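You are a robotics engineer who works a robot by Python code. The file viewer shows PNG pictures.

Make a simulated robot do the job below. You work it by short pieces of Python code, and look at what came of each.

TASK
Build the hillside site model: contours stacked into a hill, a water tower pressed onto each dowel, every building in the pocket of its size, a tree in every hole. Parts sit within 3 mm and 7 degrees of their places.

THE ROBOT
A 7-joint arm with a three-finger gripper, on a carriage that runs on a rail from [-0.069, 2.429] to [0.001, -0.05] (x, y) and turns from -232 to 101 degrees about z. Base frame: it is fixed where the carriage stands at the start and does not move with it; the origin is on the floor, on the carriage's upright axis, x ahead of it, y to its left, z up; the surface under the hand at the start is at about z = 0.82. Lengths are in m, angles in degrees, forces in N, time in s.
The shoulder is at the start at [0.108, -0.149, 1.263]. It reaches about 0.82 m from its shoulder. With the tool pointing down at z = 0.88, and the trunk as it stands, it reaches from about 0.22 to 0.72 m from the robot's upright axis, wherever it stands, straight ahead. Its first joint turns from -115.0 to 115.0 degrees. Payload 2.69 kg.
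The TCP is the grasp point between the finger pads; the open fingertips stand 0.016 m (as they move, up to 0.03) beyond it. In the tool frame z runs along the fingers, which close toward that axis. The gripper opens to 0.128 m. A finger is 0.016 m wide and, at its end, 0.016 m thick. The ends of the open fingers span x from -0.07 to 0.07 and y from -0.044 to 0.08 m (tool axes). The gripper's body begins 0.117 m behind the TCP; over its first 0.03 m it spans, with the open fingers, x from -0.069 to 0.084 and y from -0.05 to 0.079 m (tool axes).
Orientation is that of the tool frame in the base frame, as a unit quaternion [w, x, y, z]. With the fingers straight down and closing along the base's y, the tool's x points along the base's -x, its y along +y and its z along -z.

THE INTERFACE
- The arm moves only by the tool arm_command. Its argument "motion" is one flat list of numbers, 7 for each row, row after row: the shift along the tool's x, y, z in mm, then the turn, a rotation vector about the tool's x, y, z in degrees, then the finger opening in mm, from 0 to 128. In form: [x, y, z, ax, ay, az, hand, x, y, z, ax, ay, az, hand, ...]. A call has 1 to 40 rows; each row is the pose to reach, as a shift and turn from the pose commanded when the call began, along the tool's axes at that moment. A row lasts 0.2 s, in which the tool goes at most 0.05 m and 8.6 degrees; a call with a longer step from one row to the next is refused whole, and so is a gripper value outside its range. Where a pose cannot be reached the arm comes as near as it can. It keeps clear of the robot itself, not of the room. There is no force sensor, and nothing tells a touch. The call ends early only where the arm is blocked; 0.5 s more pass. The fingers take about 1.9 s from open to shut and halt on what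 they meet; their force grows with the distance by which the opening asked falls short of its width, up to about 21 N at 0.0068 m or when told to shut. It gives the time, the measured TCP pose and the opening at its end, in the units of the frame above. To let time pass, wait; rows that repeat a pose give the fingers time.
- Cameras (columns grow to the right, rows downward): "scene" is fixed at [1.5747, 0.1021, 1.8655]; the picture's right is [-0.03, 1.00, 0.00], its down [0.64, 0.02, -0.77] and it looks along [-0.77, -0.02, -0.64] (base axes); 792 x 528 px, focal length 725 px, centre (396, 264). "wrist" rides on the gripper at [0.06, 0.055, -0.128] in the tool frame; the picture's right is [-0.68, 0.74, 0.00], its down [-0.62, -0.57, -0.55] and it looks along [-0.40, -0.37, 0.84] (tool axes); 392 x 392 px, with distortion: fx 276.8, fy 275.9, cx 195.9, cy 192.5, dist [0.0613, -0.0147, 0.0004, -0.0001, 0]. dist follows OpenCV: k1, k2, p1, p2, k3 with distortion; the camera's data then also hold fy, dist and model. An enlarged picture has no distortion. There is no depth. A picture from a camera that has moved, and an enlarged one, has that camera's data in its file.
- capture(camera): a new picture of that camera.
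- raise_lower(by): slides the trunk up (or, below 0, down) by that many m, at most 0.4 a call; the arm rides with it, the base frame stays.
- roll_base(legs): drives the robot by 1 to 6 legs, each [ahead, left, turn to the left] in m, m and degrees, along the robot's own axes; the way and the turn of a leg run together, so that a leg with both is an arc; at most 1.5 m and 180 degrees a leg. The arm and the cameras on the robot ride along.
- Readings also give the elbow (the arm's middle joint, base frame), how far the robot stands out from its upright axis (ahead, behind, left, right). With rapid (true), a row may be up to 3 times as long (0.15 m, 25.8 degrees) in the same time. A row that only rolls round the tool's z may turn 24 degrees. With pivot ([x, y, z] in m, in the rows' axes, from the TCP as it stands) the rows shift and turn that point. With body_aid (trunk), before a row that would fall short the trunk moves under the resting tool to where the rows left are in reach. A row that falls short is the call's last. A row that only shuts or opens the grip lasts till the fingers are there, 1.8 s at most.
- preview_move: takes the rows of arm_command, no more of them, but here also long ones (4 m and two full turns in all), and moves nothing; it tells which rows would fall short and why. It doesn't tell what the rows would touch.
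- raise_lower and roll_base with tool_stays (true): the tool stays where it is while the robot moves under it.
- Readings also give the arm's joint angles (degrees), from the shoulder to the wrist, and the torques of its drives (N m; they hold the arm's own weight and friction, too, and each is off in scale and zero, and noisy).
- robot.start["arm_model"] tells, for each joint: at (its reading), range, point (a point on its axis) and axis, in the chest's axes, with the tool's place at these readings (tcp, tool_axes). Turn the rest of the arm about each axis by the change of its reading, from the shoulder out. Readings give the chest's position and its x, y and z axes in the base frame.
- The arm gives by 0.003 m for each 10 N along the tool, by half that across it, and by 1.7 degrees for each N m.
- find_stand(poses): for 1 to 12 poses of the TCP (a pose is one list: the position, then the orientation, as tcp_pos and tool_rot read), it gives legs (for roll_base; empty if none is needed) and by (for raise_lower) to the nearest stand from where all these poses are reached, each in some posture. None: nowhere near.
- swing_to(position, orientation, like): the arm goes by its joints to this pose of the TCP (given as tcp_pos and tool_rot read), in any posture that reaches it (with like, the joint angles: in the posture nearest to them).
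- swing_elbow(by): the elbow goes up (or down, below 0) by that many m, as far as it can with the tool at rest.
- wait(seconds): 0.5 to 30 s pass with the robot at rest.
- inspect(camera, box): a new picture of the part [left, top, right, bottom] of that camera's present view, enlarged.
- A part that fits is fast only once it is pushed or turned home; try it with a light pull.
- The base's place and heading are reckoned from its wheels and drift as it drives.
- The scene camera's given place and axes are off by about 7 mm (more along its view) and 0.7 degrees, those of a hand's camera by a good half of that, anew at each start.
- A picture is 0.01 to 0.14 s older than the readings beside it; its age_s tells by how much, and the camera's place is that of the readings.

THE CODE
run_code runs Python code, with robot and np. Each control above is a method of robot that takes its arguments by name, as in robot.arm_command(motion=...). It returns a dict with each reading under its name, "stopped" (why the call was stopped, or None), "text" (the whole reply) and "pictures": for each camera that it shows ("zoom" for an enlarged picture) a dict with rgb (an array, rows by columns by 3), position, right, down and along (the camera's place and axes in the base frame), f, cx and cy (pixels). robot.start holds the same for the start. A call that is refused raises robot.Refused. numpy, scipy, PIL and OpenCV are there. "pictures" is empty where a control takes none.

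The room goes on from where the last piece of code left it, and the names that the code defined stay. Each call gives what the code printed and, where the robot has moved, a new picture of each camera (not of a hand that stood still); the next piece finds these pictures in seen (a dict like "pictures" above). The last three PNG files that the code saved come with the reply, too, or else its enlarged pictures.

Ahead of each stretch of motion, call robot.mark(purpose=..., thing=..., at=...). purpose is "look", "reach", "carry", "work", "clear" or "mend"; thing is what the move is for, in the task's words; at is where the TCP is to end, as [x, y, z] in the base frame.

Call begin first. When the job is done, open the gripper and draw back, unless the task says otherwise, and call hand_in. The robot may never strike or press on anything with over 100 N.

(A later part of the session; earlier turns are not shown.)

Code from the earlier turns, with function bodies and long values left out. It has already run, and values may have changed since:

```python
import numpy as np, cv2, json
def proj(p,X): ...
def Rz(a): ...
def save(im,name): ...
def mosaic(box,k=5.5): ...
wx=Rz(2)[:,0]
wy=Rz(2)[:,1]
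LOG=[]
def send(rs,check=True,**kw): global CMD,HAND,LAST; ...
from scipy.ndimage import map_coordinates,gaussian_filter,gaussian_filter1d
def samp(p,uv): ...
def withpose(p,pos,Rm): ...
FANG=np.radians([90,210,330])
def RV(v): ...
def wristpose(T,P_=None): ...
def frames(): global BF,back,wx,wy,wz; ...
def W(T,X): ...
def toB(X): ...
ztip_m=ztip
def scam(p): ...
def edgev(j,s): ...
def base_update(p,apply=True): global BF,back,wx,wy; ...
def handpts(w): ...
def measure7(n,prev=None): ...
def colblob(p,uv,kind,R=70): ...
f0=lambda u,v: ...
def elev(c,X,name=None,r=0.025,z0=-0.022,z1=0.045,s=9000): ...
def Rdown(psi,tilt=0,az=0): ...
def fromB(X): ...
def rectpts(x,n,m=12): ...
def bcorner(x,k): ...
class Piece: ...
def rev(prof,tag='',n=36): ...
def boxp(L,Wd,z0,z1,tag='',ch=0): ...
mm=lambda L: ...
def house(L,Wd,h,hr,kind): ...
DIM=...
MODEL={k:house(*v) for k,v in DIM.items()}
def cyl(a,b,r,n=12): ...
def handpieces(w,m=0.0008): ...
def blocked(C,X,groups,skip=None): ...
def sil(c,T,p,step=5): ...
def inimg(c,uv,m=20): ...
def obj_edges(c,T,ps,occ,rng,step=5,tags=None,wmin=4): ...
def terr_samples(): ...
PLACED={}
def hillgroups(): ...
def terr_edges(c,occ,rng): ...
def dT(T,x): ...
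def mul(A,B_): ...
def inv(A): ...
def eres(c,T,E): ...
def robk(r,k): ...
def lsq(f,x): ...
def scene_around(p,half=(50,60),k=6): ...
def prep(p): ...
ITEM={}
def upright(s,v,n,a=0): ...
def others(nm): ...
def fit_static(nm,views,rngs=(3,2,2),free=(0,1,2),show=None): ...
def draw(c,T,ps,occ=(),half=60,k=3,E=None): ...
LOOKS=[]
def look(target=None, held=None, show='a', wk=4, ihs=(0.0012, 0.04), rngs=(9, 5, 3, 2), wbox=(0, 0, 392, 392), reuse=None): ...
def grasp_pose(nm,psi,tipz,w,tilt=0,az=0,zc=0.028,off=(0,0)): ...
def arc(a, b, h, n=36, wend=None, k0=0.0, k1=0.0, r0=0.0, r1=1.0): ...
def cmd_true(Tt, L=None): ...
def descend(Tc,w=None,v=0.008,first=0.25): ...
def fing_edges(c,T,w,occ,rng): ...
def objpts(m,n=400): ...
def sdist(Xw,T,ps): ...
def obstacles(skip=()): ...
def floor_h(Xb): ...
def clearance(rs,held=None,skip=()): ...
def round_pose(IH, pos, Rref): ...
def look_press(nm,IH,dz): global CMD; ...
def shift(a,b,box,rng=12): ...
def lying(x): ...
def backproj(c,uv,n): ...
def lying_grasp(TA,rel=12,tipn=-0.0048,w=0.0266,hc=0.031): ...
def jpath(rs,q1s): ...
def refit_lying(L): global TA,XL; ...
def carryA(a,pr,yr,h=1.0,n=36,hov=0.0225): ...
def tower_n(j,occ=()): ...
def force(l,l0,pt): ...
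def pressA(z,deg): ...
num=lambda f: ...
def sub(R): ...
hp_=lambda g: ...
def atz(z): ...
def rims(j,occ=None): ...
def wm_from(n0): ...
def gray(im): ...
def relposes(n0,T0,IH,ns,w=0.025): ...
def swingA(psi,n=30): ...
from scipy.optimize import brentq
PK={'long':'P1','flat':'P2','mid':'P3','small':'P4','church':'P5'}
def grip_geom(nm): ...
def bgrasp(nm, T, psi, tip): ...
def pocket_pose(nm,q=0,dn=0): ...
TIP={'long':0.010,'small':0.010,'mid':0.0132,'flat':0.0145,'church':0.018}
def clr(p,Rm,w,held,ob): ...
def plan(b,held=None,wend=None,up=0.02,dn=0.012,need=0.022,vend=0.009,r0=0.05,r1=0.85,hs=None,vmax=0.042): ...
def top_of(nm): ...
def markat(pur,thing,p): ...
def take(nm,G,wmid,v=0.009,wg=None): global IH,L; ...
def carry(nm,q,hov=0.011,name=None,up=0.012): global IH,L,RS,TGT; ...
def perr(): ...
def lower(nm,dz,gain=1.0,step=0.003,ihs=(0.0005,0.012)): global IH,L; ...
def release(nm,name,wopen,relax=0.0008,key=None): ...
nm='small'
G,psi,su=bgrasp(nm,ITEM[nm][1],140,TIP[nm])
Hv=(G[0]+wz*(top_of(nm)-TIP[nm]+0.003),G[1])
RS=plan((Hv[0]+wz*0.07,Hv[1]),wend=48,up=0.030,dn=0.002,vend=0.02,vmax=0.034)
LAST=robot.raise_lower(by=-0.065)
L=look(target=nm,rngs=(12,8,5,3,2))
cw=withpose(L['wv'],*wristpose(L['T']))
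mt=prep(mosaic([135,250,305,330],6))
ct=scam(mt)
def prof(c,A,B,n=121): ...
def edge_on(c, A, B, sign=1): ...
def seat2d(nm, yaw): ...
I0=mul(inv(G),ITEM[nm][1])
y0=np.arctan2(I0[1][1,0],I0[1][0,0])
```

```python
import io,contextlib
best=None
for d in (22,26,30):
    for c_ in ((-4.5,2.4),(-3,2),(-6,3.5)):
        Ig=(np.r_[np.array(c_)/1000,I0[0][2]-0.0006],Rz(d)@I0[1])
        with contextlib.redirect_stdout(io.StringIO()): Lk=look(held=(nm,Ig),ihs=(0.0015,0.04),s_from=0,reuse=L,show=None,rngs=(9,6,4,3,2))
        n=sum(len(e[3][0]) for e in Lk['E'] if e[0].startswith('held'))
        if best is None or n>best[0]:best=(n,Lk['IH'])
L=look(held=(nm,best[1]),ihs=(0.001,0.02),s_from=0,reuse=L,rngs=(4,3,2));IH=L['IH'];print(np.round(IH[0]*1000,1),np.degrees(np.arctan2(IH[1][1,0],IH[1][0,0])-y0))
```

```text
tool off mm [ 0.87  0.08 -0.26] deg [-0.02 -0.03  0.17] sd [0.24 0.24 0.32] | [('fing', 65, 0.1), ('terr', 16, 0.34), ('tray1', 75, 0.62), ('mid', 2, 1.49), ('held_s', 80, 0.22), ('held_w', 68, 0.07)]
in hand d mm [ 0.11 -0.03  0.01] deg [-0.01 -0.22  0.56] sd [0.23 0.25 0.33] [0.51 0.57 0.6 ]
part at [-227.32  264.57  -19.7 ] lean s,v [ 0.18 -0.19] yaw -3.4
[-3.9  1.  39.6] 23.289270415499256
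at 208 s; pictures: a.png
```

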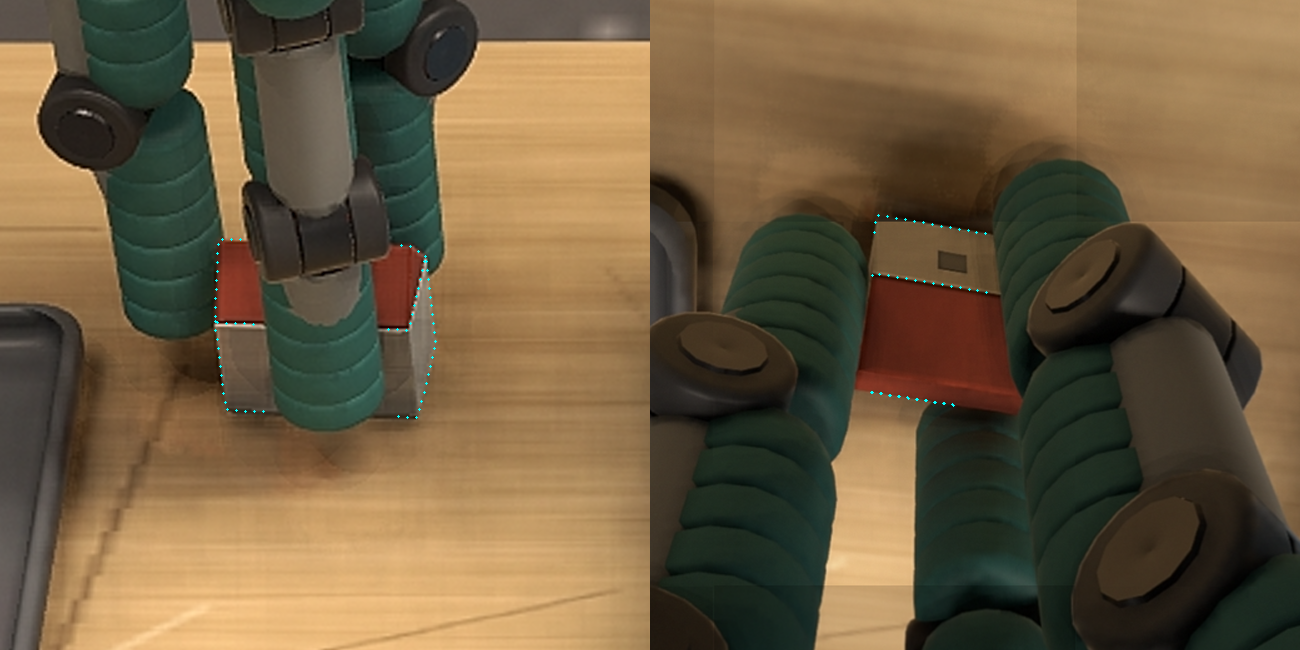

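```python
def carry(nm,q,hov=0.011,name=None,up=0.012,ihs=(0.0006,0.015),**kw):
    global L,IH,RS,TGT
    TGT=pocket_pose(nm,q);P=mul(TGT,inv(IH));b=(P[0]+wz*hov,P[1])
    RS=plan(b,held=(nm,IH),up=up,dn=0.010,vend=0.007,**kw)
    markat('carry',name,P[0])
    if not send(RS):return
    LOOKS.clear();L=look(held=(nm,IH),ihs=ihs);IH=L['IH'];perr()
    X=toB(W(mul(TGT,inv(IH)),handpts(LAST['gripper_width'])));print('fingers touch at height',round(-(X[:,2]-floor_h(X)).min()*1000,1))
carry('small',0,name='small house',ihs=(0.0008,0.03),vmax=0.036)
```

```text
h 0.934 15 rows 2:3floor 11:14floor 22:37 30:58 33:45 33:43 33:39 33:40 33:34 32:33 26:26 21:24 14:16floor 9:7floor 2:4floor
t 210.8 stopped None tcp [0.4965 0.1025 0.9059] err mm [ 2.2 -2.2 -3.1] rot err [-0.13 -0.31 -0.22] w 0.0209 
 q [30.4, -66.4, 30.5, 103.1, -14.1, 53.6, -39.2] tau [0.64, -0.96, -12.92, -4.76, -0.06, -0.13, 0.0] chest z 1.0915
tool off mm [-0.14  0.54 -1.71] deg [-0.04 -0.06 -0.18] sd [0.16 0.14 0.19] | [('fing', 60, 0.31), ('terr', 63, 0.52), ('towerB', 31, 0.87), ('towerA', 49, 1.09), ('P5', 80, 1.45), ('held_s', 59, 0.38), ('held_w', 73, 0.24)]
in hand d mm [ 0.15  0.42 -0.41] deg [-0.15  0.33 -0.73] sd [0.24 0.18 0.25] [0.5  0.73 0.77]
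part at [ 29.91 144.38  27.71] lean s,v [0.35 0.24] yaw 5.64
vs target: along,across,up [0.49 0.38 9.71] rot [-0.2   0.38 -0.91]
fingers touch at height 3.1
at 211 s; pictures: scene, wrist, a.png
```

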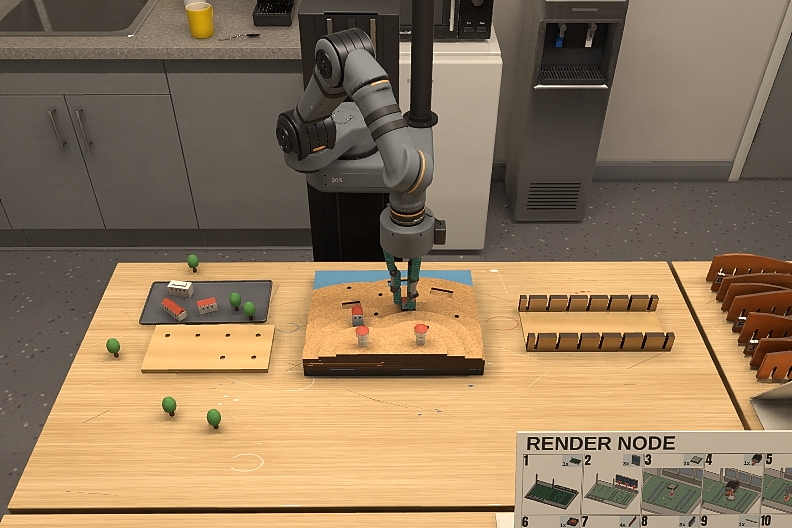

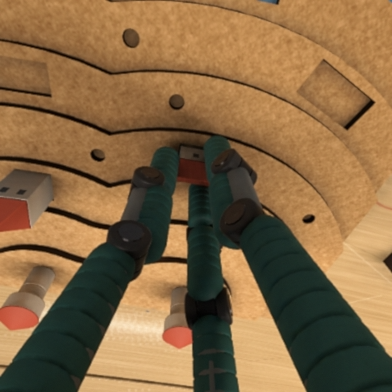

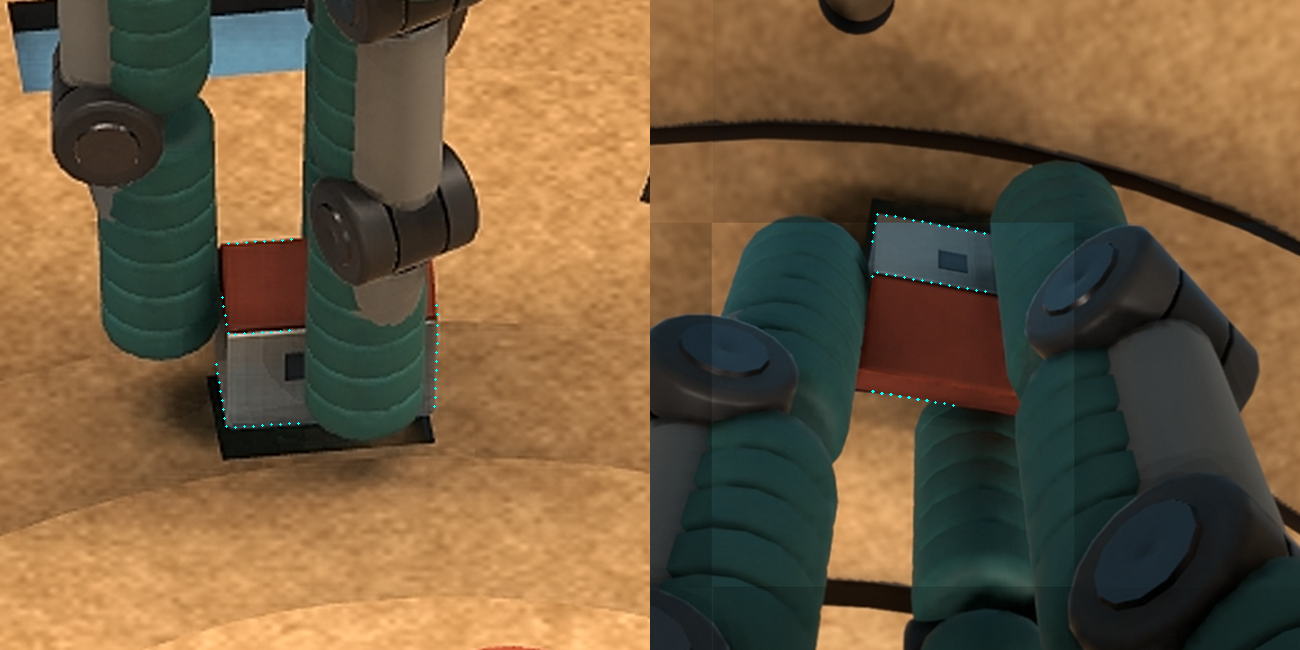

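```python
def refit_placed(key,views,free=(0,1,5),sig=0.002):
    m,T0=PLACED[key];free=[f for f in free if f!=5 or m not in('tree','tower')];x=np.zeros(len(free))
    def Tx(x):
        y=np.zeros(6);y[free]=x;return T0[0]+BF@y[:3],RV(BF@y[3:])@T0[1]
    oth=[(T,MODEL[m2]) for k,(m2,T) in list(PLACED.items())+list(ITEM.items()) if k!=key]
    for rng in (5,3,2):
        Es=[(c,obj_edges(c,Tx(x),MODEL[m],oth+occ,rng,step=3,tags=('roof','crown','block') if m!='flat' else ('block',))) for c,occ in views];Es=[(c,E) for c,E in Es if E is not None and len(E[0])]
        s=lsq(lambda x:np.concatenate([robk(eres(c,Tx(x),E),0.7) for c,E in Es]+[x/np.array([sig if f<3 else 0.05 for f in free])]),x);x=s.x
    T=Tx(x);PLACED[key]=(m,T);Rr=BF.T@T[1]
    print(key,np.round(toB(T[0])[0]*1000,2),'yaw',np.degrees(np.arctan2(Rr[1,0],Rr[0,0])).round(1),'lean',np.degrees(Rr[:2,2]).round(1),[(len(E[0]),round(float(np.median(np.abs(eres(c,T,E)))),2)) for c,E in Es])
def views_now(key):
    hp=[(L['T'],handpieces(L['w']))]
    return [(scam(prep(scene_around(PLACED[key][1][0]+wz*0.02,(30,30)))),hp),(withpose(L['wv'],*wristpose(L['T'])),hp)]
refit_placed('P5',views_now('P5'),free=(0,1,2,5))
iF=len(LOG)-1
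D=lower('small',0.0042)
print(force(LOG[-1][1],LOG[iF][1],L['To'][0])[0][:2])
```

```text
P5 [-70.44  95.43  24.2 ] yaw -84.3 lean [-0. -0.] [(77, 0.23), (112, 0.3)]
t 211.8 stopped None tcp [0.4977 0.1016 0.9031] err mm [ 2.8 -2.4 -0.4] rot err [ 0.06 -0.12 -0.05] w 0.0209 
 q [30.7, -66.0, 31.2, 102.9, -13.0, 53.1, -41.4] tau [0.39, -1.1, -13.06, -4.71, 0.01, -0.15, 0.0] chest z 1.0915
tool off mm [ 0.31  0.32 -0.65] deg [ 0.06  0.07 -0.2 ] sd [0.12 0.12 0.14] | [('fing', 59, 0.34), ('terr', 66, 0.28), ('towerB', 34, 0.67), ('towerA', 43, 0.95), ('P5', 73, 0.41), ('held_s', 51, 0.27), ('held_w', 73, 0.16)]
in hand d mm [-0.07  0.07 -0.05] deg [ 0.01 -0.09  0.05] sd [0.17 0.15 0.2 ] [0.44 0.51 0.53]
part at [ 29.43 143.64  23.31] lean s,v [-0.19 -0.15] yaw 6.58
vs target: along,across,up [-0.06 -0.31  5.31] rot [ 0.13 -0.21  0.03]
[-0.4  0.3]
at 212 s; pictures: scene, wrist, a.png
```

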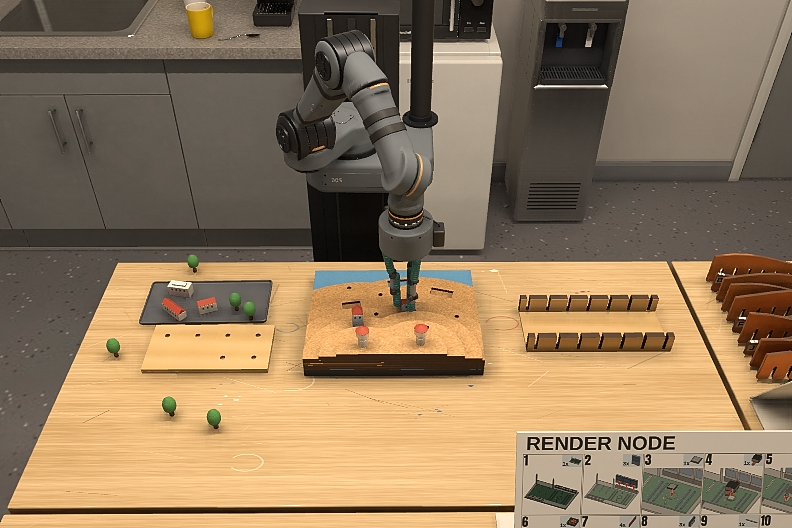

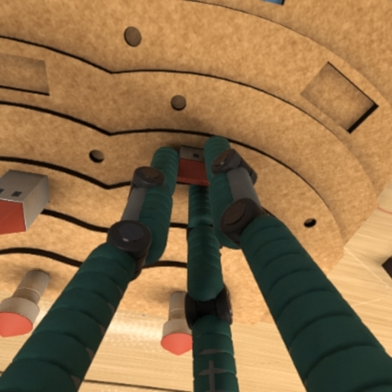

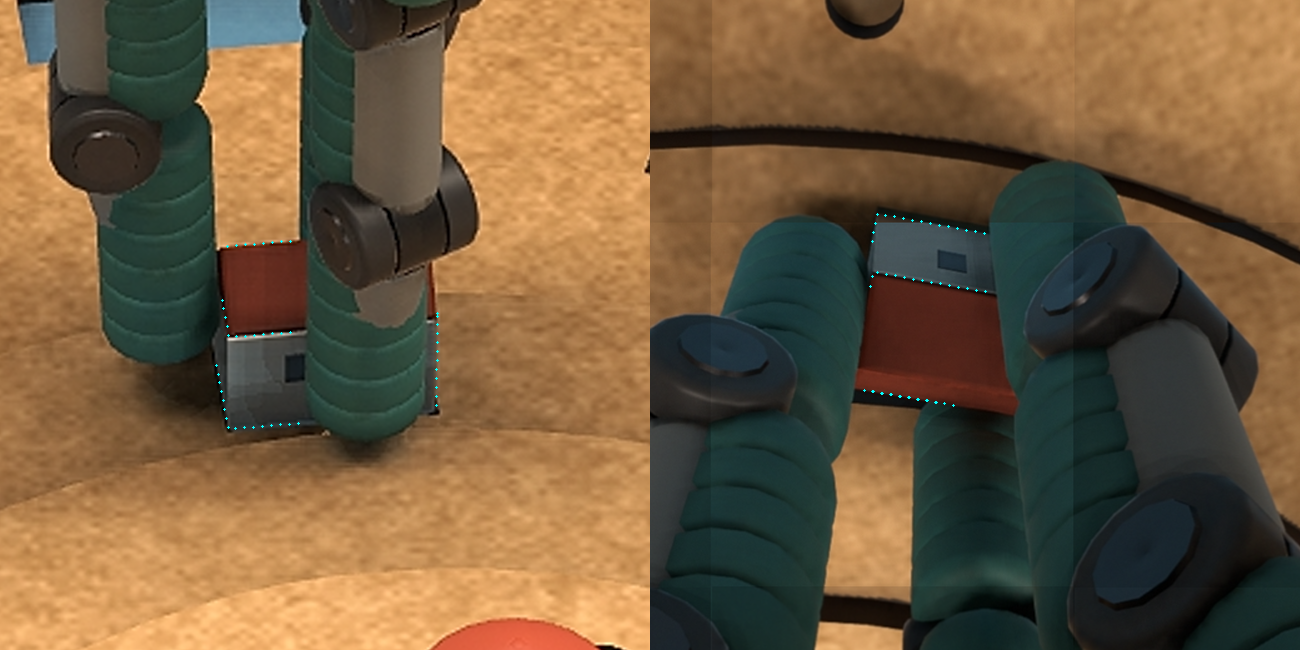

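```python
D=lower('small',0.0035,gain=0)
print(force(LOG[-1][1],LOG[iF][1],L['To'][0])[0][:2])
if D[0][2]<0.0045:
    release('small','small house',38,relax=0)
    ITEM['tmp']=PLACED['P4'];sv_=PLACED.pop('P4');ITEM.pop('tmp');PLACED['P4']=(sv_[0],(sv_[1][0]+wz*0.0003,sv_[1][1]))
    hold=PLACED.pop('P4');L=look(show=None);PLACED['P4']=hold
    V=views_now('P4');refit_placed('P4',V,free=(0,1,2,3,4,5))
    save(np.hstack([draw(V[0][0],PLACED['P4'][1],MODEL['small'],V[0][1],half=130,k=2.5),draw(V[1][0],PLACED['P4'][1],MODEL['small'],V[1][1],half=260,k=1.25)]),'a')
```

```text
t 212.3 stopped None tcp [0.4982 0.1015 0.8994] err mm [ 3.3 -2.5 -2.3] rot err [-0.1  -0.08 -0.05] w 0.0209 
 q [30.8, -66.1, 31.5, 103.0, -12.9, 52.7, -41.3] tau [0.82, -1.08, -12.91, -4.51, -0.03, -0.12, -0.01] chest z 1.0915
tool off mm [ 0.07  0.51 -0.96] deg [ 0.05  0.09 -0.19] sd [0.12 0.12 0.14] | [('fing', 57, 0.33), ('terr', 66, 0.25), ('towerB', 36, 0.83), ('towerA', 40, 0.93), ('P5', 69, 0.43), ('held_s', 38, 0.22), ('held_w', 52, 0.14)]
in hand d mm [ 0.08 -0.03 -0.06] deg [ 0.16  0.1  -0.09] sd [0.18 0.15 0.21] [0.58 0.6  0.56]
part at [ 29.49 143.96  21.26] lean s,v [-0.07 -0.31] yaw 6.51
vs target: along,across,up [ 0.03 -0.    3.26] rot [ 0.3  -0.1  -0.04]
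[0.  1.3]
t 213.1 stopped None tcp [0.4984 0.1019 0.8995] err mm [ 3.5 -2.1 -2.2] rot err [-0.1  -0.08 -0.05] w 0.0384 
 q [30.7, -66.0, 31.5, 102.9, -12.9, 52.7, -41.3] tau [0.64, -0.72, -13.04, -4.71, -0.07, -0.08, -0.03] chest z 1.0915
tool off mm [ 0.2   0.89 -0.73] deg [ 0.07  0.07 -0.15] sd [0.12 0.1  0.13] | [('fing', 70, 0.52), ('terr', 53, 0.27), ('towerB', 40, 0.59), ('towerA', 14, 0.53), ('P5', 69, 0.42)]
P4 [ 29.71 144.39  18.02] yaw 6.1 lean [ 0.4 -0.3] [(41, 0.17), (140, 0.05)]
at 213 s; pictures: scene, wrist, a.png
```

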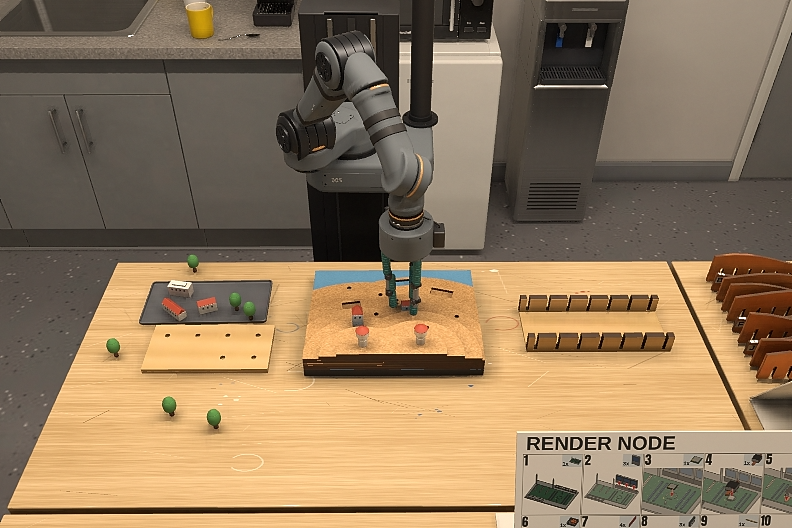

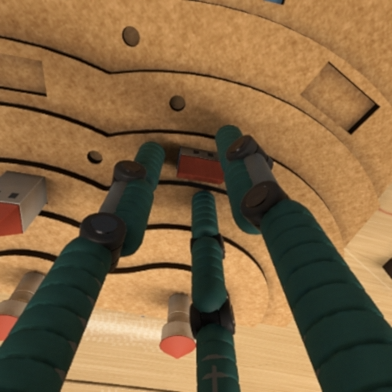

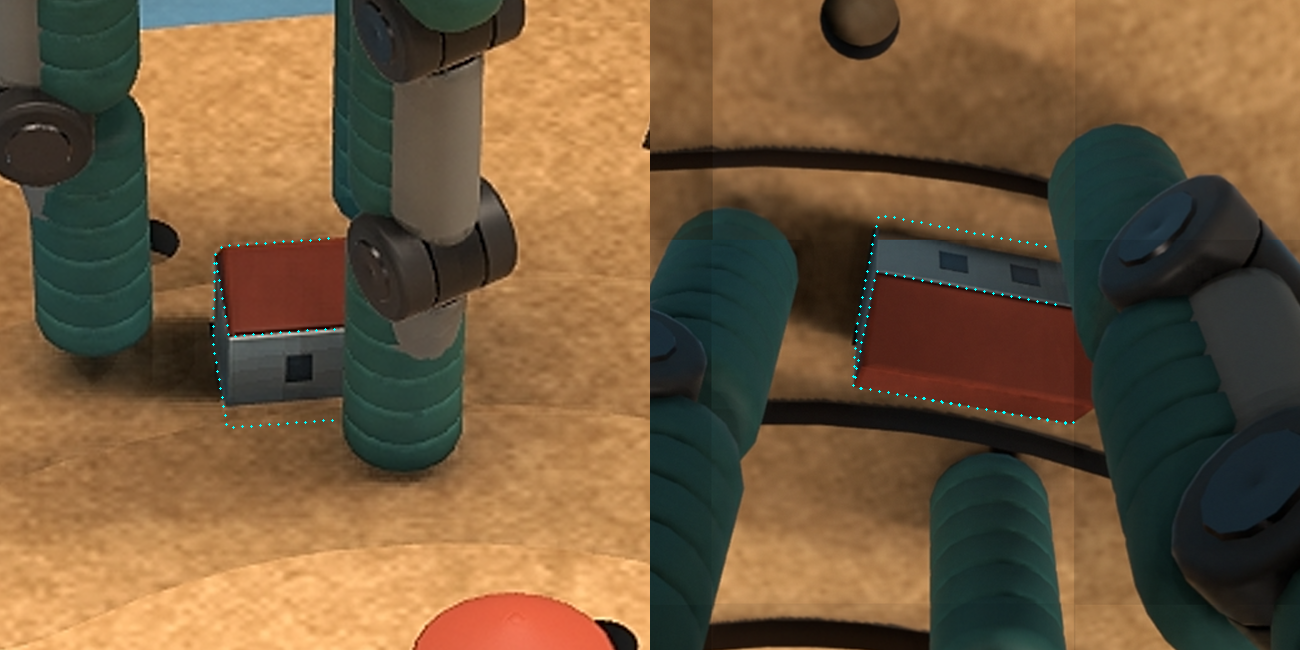

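```python
for k_ in ('mid','flat','long'):
    print(k_,[(d,round(seat2d(k_,np.radians(d))[1],1)) for d in (0,1,2,3,5,8,12,16,20,25,30)])
```

```text
mid [(0, np.float64(29.2)), (1, np.float64(28.9)), (2, np.float64(28.5)), (3, np.float64(28.1)), (5, np.float64(27.3)), (8, np.float64(26.3)), (12, np.float64(25.3)), (16, np.float64(24.5)), (20, np.float64(23.9)), (25, np.float64(23.4)), (30, np.float64(23.3))]
flat [(0, np.float64(33.3)), (1, np.float64(32.8)), (2, np.float64(32.4)), (3, np.float64(-16.0)), (5, np.float64(31.1)), (8, np.float64(30.1)), (12, np.float64(28.9)), (16, np.float64(28.0)), (20, np.float64(-16.0)), (25, np.float64(26.9)), (30, np.float64(26.7))]
long [(0, np.float64(30.7)), (1, np.float64(31.1)), (2, np.float64(31.7)), (3, np.float64(29.4)), (5, np.float64(28.6)), (8, np.float64(-16.0)), (12, np.float64(-16.0)), (16, np.float64(-16.0)), (20, np.float64(-16.0)), (25, np.float64(-16.0)), (30, np.float64(24.4))]
at 213 s; pictures: none, as the robot has not moved
```

```python
def pinch_geom(nm):
    r=(DIM[nm][1]/2+8)/0.866;return 2*(r-8)/1000,(r-8-DIM[nm][0]/2-0.3)/1000
def pgrasp(nm,T,psi,tip):
    w,off=pinch_geom(nm);ax=np.degrees(np.arctan2(T[1][:,0]@wy,T[1][:,0]@wx));psi=ax+60*np.round((psi-ax)/60);Rm=Rdown(psi)
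    u=max([Rm@np.array([np.cos(a),np.sin(a),0]) for a in FANG],key=lambda u:abs(u@T[1][:,0]))
    return (T[0]-u*off+wz*(tip+ztip_m(w)),Rm),psi,np.degrees(np.arctan2(u@wy,u@wx))
def objclr(P,w,skip):
    X=W(P,handpts(w));ob=obstacles(skip);d=sorted((sdist(X,T,ps),k) for k,(T,ps) in ob.items() if np.linalg.norm(T[0]-P[0])<0.2);return [(round(a*1000,1),k) for a,k in d[:2]]
for k_ in ('mid','flat','long'):
    for gf,geom,psis in ((pgrasp,pinch_geom,(110,170)),)+(((bgrasp,grip_geom,(139,199)),) if k_=='long' else ()):
        for psi in psis:
            Gk,ps_,su=gf(k_,ITEM[k_][1],psi,TIP[k_]);I=mul(inv(Gk),ITEM[k_][1]);P=mul(pocket_pose(k_),inv(I));w=geom(k_)[0]
            X=toB(W(P,handpts(w)));pp=np.degrees(np.arctan2(P[1][:,1]@wy,P[1][:,1]@wx))%360
            print(k_,gf.__name__,'psi',round(ps_),'single',round(su),'pick',objclr(Gk,w+0.018,(k_,)),'| place psi',round(pp),objclr(P,w+0.016,(k_,)),'touch',round(-(X[:,2]-floor_h(X)).min()*1000,1))
```

```text
mid pgrasp psi 111 single 111 pick [(np.float64(10.0), 'tray1'), (np.float64(20.6), 'flat')] | place psi 99 [(np.float64(13.9), 'P5'), (np.float64(32.9), 'towerA')] touch -1.2
mid pgrasp psi 171 single -69 pick [(np.float64(1.7), 'long'), (np.float64(29.5), 'tray1')] | place psi 159 [(np.float64(14.2), 'P5'), (np.float64(32.4), 'towerA')] touch -1.2
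flat pgrasp psi 139 single -101 pick [(np.float64(4.7), 'long'), (np.float64(26.2), 'mid')] | place psi 134 [(np.float64(28.0), 'P4'), (np.float64(43.6), 'towerB')] touch -2.5
flat pgrasp psi 199 single 79 pick [(np.float64(2.4), 'long'), (np.float64(19.8), 'mid')] | place psi 194 [(np.float64(32.2), 'P4'), (np.float64(43.6), 'towerB')] touch -2.5
long pgrasp psi 109 single -131 pick [(np.float64(17.0), 'flat'), (np.float64(17.3), 'mid')] | place psi 157 [(np.float64(27.2), 'P4'), (np.float64(58.4), 'P5')] touch 2.0
long pgrasp psi 169 single 49 pick [(np.float64(16.0), 'mid'), (np.float64(18.0), 'flat')] | place psi 217 [(np.float64(27.3), 'P4'), (np.float64(58.5), 'P5')] touch 2.0
long bgrasp psi 139 single 139 pick [(np.float64(15.6), 'mid'), (np.float64(17.0), 'flat')] | place psi 187 [(np.float64(29.2), 'P4'), (np.float64(60.7), 'P5')] touch 2.0
long bgrasp psi 199 single -41 pick [(np.float64(6.5), 'mid'), (np.float64(8.5), 'flat')] | place psi 247 [(np.float64(26.6), 'P4'), (np.float64(57.6), 'P5')] touch 2.0
at 213 s; pictures: none, as the robot has not moved
```

```python
def reach(nm,G,w,name,above=0.004,up=0.02,**kw):
    global L,RS,Hv
    z=-G[1][:,2];tipz=(G[0]+G[1][:,2]*ztip_m(w/1000)-ITEM[nm][1][0])@wz
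    Hv=(G[0]+z*(top_of(nm)-tipz+above),G[1]);RS=plan(Hv,wend=w,up=up,**kw)
    markat('reach',name,G[0])
    if not send(RS):return
    LOOKS.clear();L=look(target=nm);print('err',np.round(BF.T@(L['T'][0]-Hv[0])*1000,2))
nm='long';G,psi,su=bgrasp(nm,ITEM[nm][1],139,TIP[nm])
reach(nm,G,50,'long house',up=0.016)
```

```text
h 0.973 20 rows 2:3floor 10:9P4 16:12P4 23:26 35:31 37:25 35:28 40:37 40:71 40:70 40:67 40:65 40:63 40:52 36:51 30:47 23:33 17:20flat 11:15long 2:12long
t 217.4 stopped None tcp [ 0.4873 -0.3792  0.8867] err mm [ 2.5 -1.3  1.8] rot err [-0.15 -0.21  0.04] w 0.0487 
 q [65.9, -36.9, 39.9, 90.1, -15.5, 58.2, -94.8] tau [0.85, -1.19, -14.64, -4.82, -0.04, -0.12, 0.02] chest z 1.0918
tool off mm [0.44 0.74 1.62] deg [-0.01  0.02  0.  ] sd [0.11 0.1  0.14] | [('fing', 98, 0.39), ('tray1', 26, 0.22), ('flat', 154, 0.33), ('long', 189, 0.4), ('mid', 147, 0.33)]
target in tool mm [ 0.84  5.7  34.78]
err [ 0.73 -0.46  1.62]
at 217 s; pictures: scene, wrist, a.png
```

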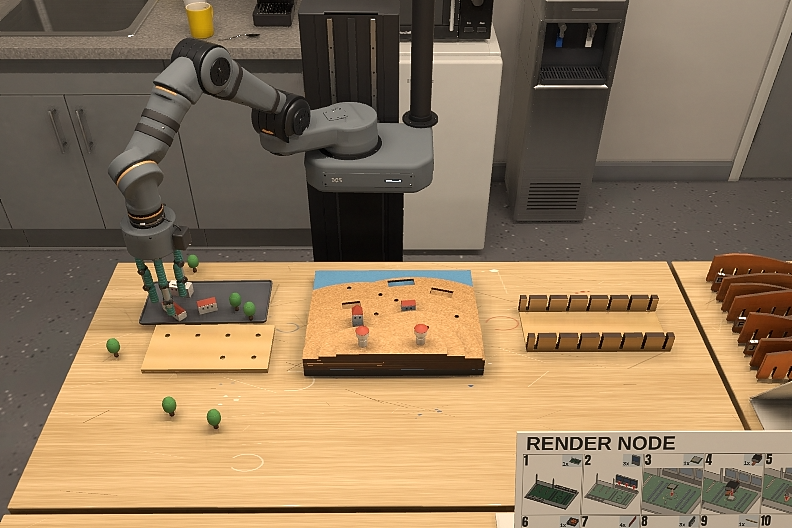

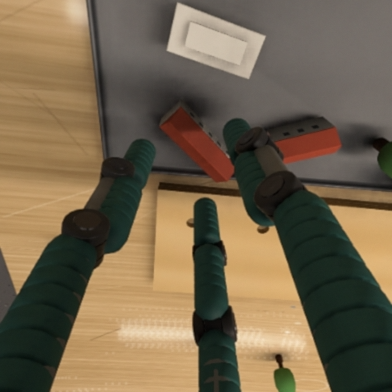

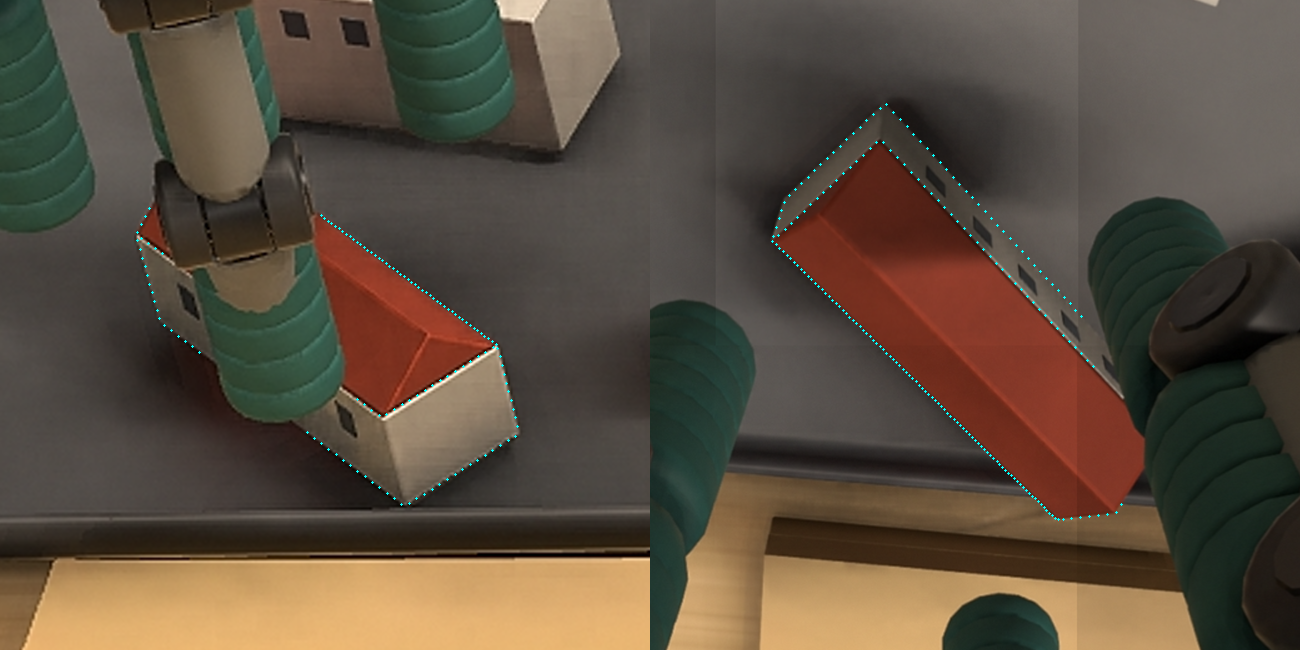

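```python
take(nm,G,44,v=0.008)
```

```text
5 rows
t 218.7 stopped None tcp [ 0.4903 -0.3809  0.8638] err mm [ 5.9 -2.3  1.2] rot err [-0.11 -0.04  0.04] w 0.0442 
 q [66.0, -37.0, 42.9, 90.7, -14.3, 54.0, -93.6] tau [0.06, -0.63, -15.03, -4.96, -0.12, -0.05, -0.01] chest z 1.0918
tool off mm [1.67 0.17 0.54] deg [-0.16 -0.01  0.09] sd [0.06 0.08 0.14] | [('fing', 87, 0.54), ('flat', 174, 0.84), ('long', 202, 0.2), ('mid', 190, 0.28)]
target in tool mm [ 0.31  7.16 11.37]
err [-0.6  -1.21 -1.08] [-0.14 -0.03  0.09]
t 219.9 stopped None tcp [ 0.4887 -0.3802  0.8618] err mm [ 5.2 -2.  -0.8] rot err [-0.11 -0.04  0.04] w 0.0304 
 q [66.1, -37.2, 42.7, 91.1, -14.2, 53.7, -93.4] tau [0.2, -0.77, -14.44, -5.08, -0.1, -0.03, -0.04] chest z 1.0918
tool off mm [1.69 0.82 0.41] deg [-0.04 -0.01  0.07] sd [0.06 0.1  0.24] | [('fing', 78, 0.23), ('flat', 178, 0.33), ('mid', 221, 0.31), ('held_s', 103, 0.19), ('held_w', 211, 0.15)]
in hand d mm [ 0.66 -0.08 -0.1 ] deg [-0.18  0.07  0.07] sd [0.08 0.1  0.2 ] [0.36 0.33 0.18]
part at [-453.27  172.01  -15.5 ] lean s,v [0.2  0.12] yaw -41.05
at 220 s; pictures: scene, wrist, a.png
```

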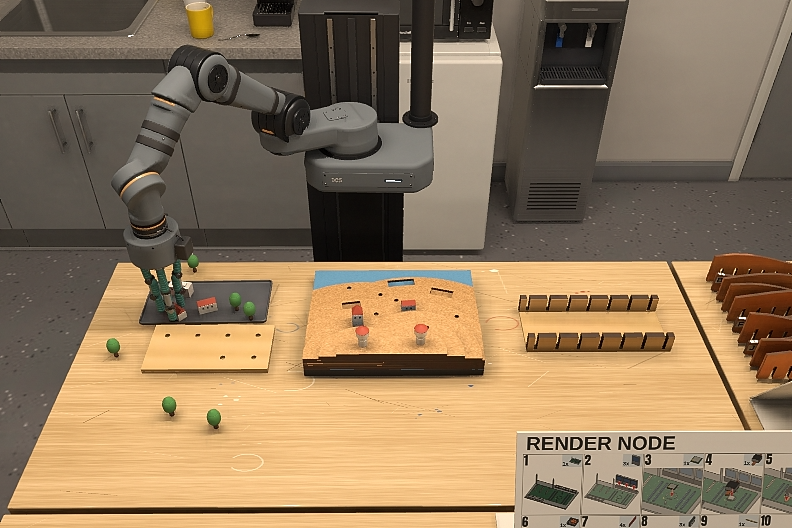

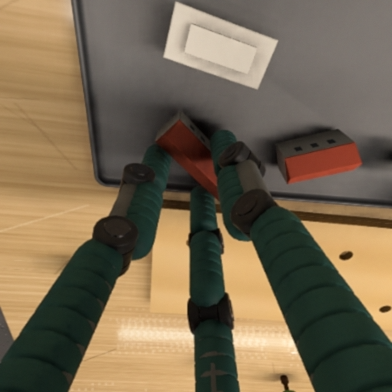

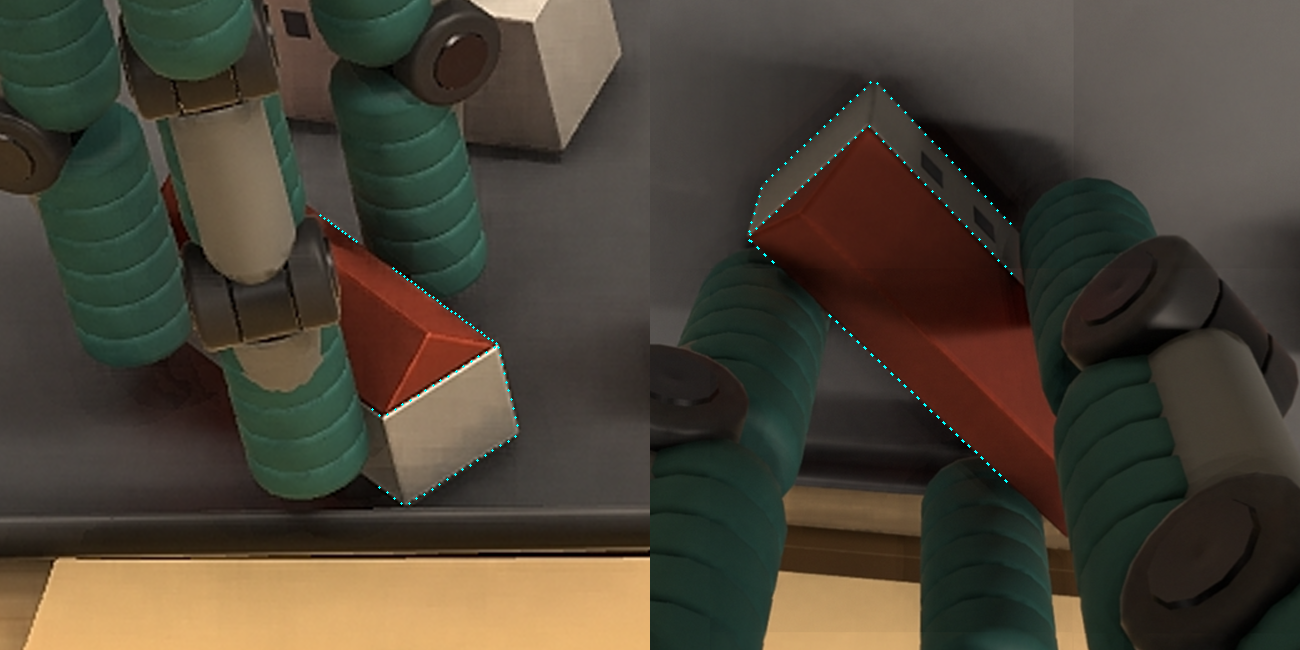

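```python
carry('long',0,name='long house',vmax=0.038,need=0.026)
```

```text
h 0.956 21 rows 2:2floor 11:13floor 23:23 25:23 33:36 36:35 36:36 36:39 36:52 36:68 36:66 36:65 36:60 36:63 35:60 32:55 26:46 20:31 14:16floor 9:7floor 2:4floor
t 224.7 stopped None tcp [0.4078 0.0924 0.8906] err mm [ 4.8 -2.4 -0. ] rot err [-0.19 -0.14  0.11] w 0.0304 
 q [34.1, -79.4, 23.2, 121.9, -10.5, 40.7, -63.5] tau [0.11, -0.71, -10.48, -4.31, -0.07, -0.01, -0.03] chest z 1.0913
tool off mm [1.1  1.09 0.75] deg [-0.12 -0.08 -0.  ] sd [0.21 0.15 0.3 ] | [('fing', 55, 0.34), ('terr', 51, 0.12), ('P4', 16, 0.25), ('held_s', 87, 0.33), ('held_w', 212, 0.25)]
in hand d mm [-0.03  0.03  0.04] deg [-0.12  0.24  0.07] sd [0.1  0.14 0.31] [0.35 0.31 0.21]
part at [ 17.41 241.13  11.7 ] lean s,v [0.34 0.23] yaw 6.98
vs target: along,across,up [ 0.75 -1.31 11.7 ] rot [-0.19  0.37  0.07]
fingers touch at height 3.4
at 225 s; pictures: scene, wrist, a.png
```

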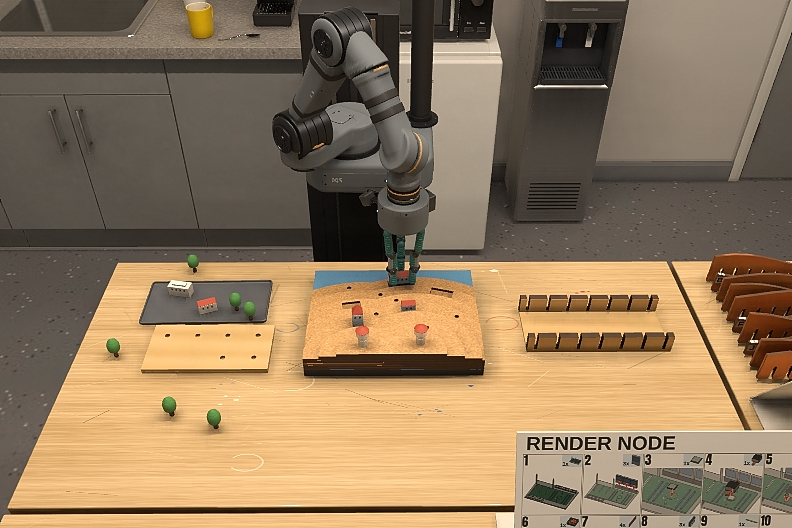

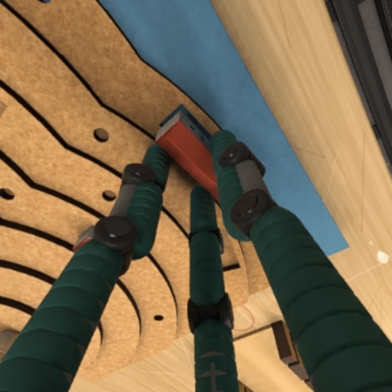

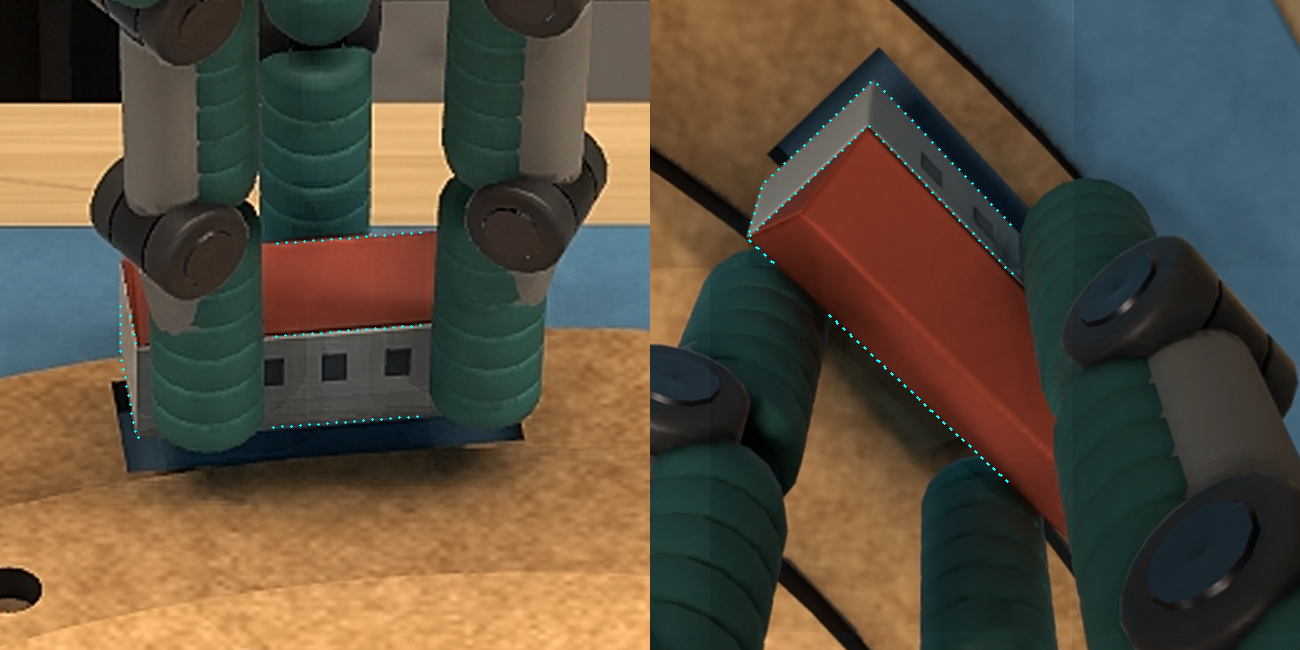

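```python
def seat(nm,first,final,tol=0.0007):
    global iF
    iF=len(LOG)-1
    D=lower(nm,first,gain=0.85)
    e=np.linalg.norm(D[0][:2])
    if e>0.0013: print('off');return D
    D=lower(nm,final,gain=0.7 if e>0.00045 else 0)
    print('force',force(LOG[-1][1],LOG[iF][1],L['To'][0])[0][:2]);return D
D=seat('long',0.0072,0.0037)
```

```text
t 225.4 stopped None tcp [0.4063 0.092  0.8856] err mm [ 4.2 -1.8 -0.5] rot err [-0.07 -0.23  0.17] w 0.0304 
 q [34.9, -79.8, 23.6, 122.7, -9.4, 38.7, -63.8] tau [0.77, -1.13, -10.81, -3.9, -0.03, -0.1, -0.02] chest z 1.0913
tool off mm [0.88 0.51 0.56] deg [ 0.08 -0.22  0.04] sd [0.2  0.16 0.28] | [('fing', 60, 0.3), ('terr', 49, 0.12), ('P4', 11, 0.2), ('held_s', 86, 0.27), ('held_w', 214, 0.15)]
in hand d mm [-0.04 -0.12  0.22] deg [ 0.05 -0.03 -0.12] sd [0.09 0.12 0.29] [0.32 0.29 0.19]
part at [ 16.28 242.21   6.77] lean s,v [-0.17  0.12] yaw 6.85
vs target: along,across,up [-0.25 -0.11  6.77] rot [-0.14 -0.15 -0.06]
t 226.1 stopped None tcp [0.4053 0.091  0.8819] err mm [ 3.2 -2.8 -1.1] rot err [-0.07 -0.23  0.17] w 0.0304 
 q [34.9, -79.9, 24.3, 122.9, -9.1, 37.8, -63.5] tau [0.82, -1.18, -10.79, -3.8, -0.01, -0.11, -0.01] chest z 1.0913
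tool off mm [0.7  0.7  0.17] deg [-0.   -0.11  0.06] sd [0.22 0.17 0.29] | [('fing', 59, 0.26), ('terr', 44, 0.17), ('P4', 10, 0.67), ('held_s', 53, 0.09), ('held_w', 155, 0.06)]
in hand d mm [-0.02 -0.06  0.07] deg [ 0.04  0.03 -0.02] sd [0.1  0.13 0.33] [0.56 0.43 0.23]
part at [ 16.42 242.41   3.24] lean s,v [-0.05 -0.02] yaw 6.84
vs target: along,across,up [-0.08  0.08  3.24] rot [ 0.01 -0.05 -0.07]
force [-1.   3.4]
at 226 s; pictures: scene, wrist, a.png
```

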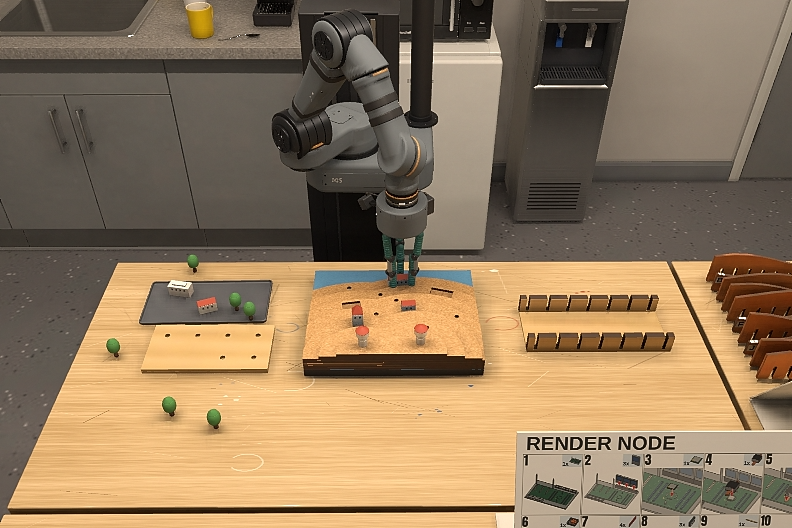

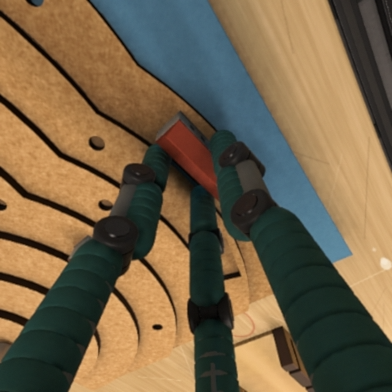

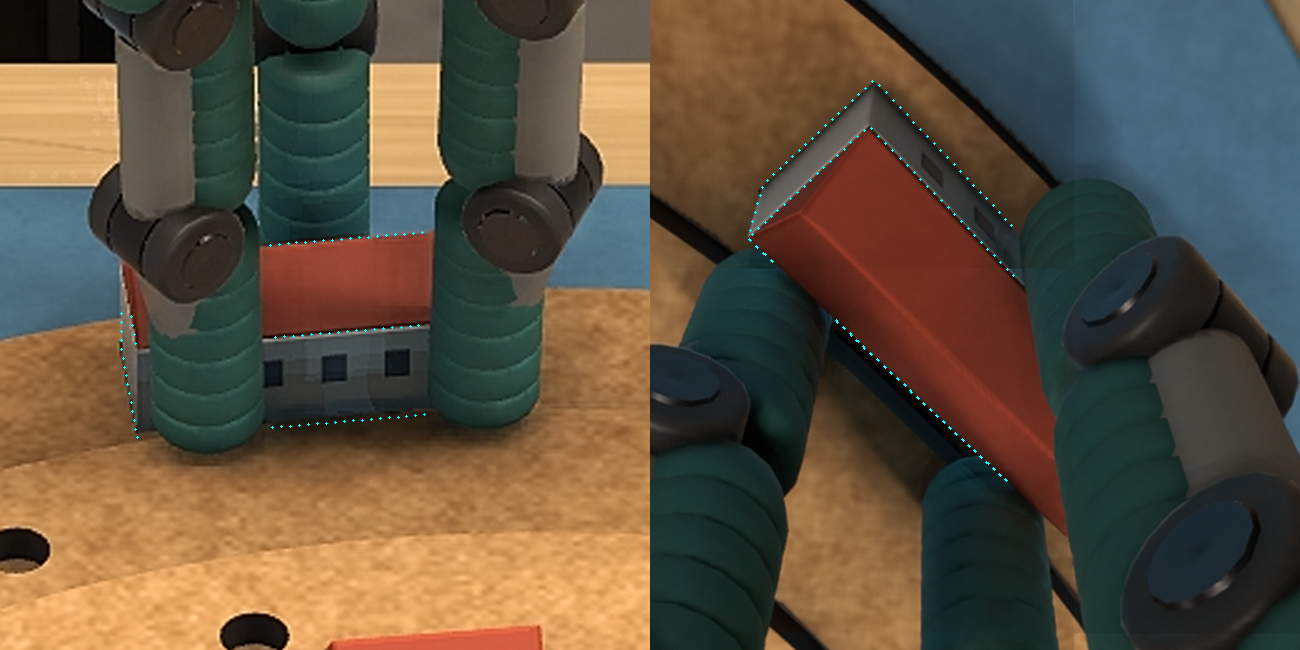

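```python
def letgo(nm,name,wopen,relax=0,key=None,pic='b'):
    global L
    key=key or PK[nm];release(nm,name,wopen,relax,key);T0=PLACED[key][1];hold=PLACED.pop(key)
    with contextlib.redirect_stdout(io.StringIO()): L=look(show=None)
    PLACED[key]=(hold[0],(T0[0]+wz*0.0003,T0[1]));V=views_now(key);refit_placed(key,V,free=(0,1,2,3,4,5));m,T=PLACED[key]
    save(np.hstack([draw(V[0][0],T,MODEL[m],V[0][1],half=130,k=2.5),draw(V[1][0],T,MODEL[m],V[1][1],half=260,k=1.25)]),pic)
    D=mul(inv(T0),T);ok=np.linalg.norm(D[0])<0.0013 and D[1][2,2]>np.cos(np.radians(3));print('seated' if ok else 'NOT seated',np.round(D[0]*1000,2));return ok
if letgo('long','long house',48):
    nm='mid';G,psi,su=pgrasp(nm,ITEM[nm][1],171,TIP[nm]);print(psi,su,objclr(G,0.044,('mid',)))
    reach(nm,G,44,'middle-sized house',up=0.016,vmax=0.038,need=0.025)
```

```text
t 226.9 stopped None tcp [0.4049 0.091  0.882 ] err mm [ 2.8 -2.8 -1. ] rot err [-0.07 -0.23  0.17] w 0.0482 
 q [34.9, -80.0, 24.2, 123.0, -9.1, 37.8, -63.4] tau [0.12, -0.69, -10.26, -4.18, -0.07, -0.11, -0.03] chest z 1.0913
P1 [ 16.53 243.08   0.28] yaw 6.8 lean [ 0.3 -1.6] [(71, 0.06), (266, 0.16)]
seated [0.11 0.72 0.28]
170.82596201785063 -69.17403798214936 [(np.float64(29.1), 'tray1'), (np.float64(36.2), 'flat')]
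h 0.936 18 rows 2:1P1 8:6P1 16:19P1 26:28 36:34 36:39 36:50 36:51 36:51 36:55 36:38 36:31 35:29 30:26 24:24 17:13mid 11:10mid 2:10mid
t 230.8 stopped None tcp [ 0.475  -0.3153  0.8885] err mm [ 3.1 -0.6 -0.7] rot err [-0.4  -0.01  0.07] w 0.0435 
 q [64.9, -43.3, 32.8, 103.3, -13.8, 51.1, -117.1] tau [0.82, -1.26, -13.12, -4.61, -0.06, -0.14, 0.0] chest z 1.0914
tool off mm [-0.21  0.57  0.27] deg [-0.07  0.05  0.11] sd [0.14 0.12 0.2 ] | [('fing', 74, 0.34), ('tray2', 15, 0.4), ('flat', 94, 0.26), ('mid', 137, 0.23)]
target in tool mm [-5.72  3.26 37.64]
err [0.58 0.19 0.26]
at 231 s; pictures: scene, wrist, b.png, a.png
```

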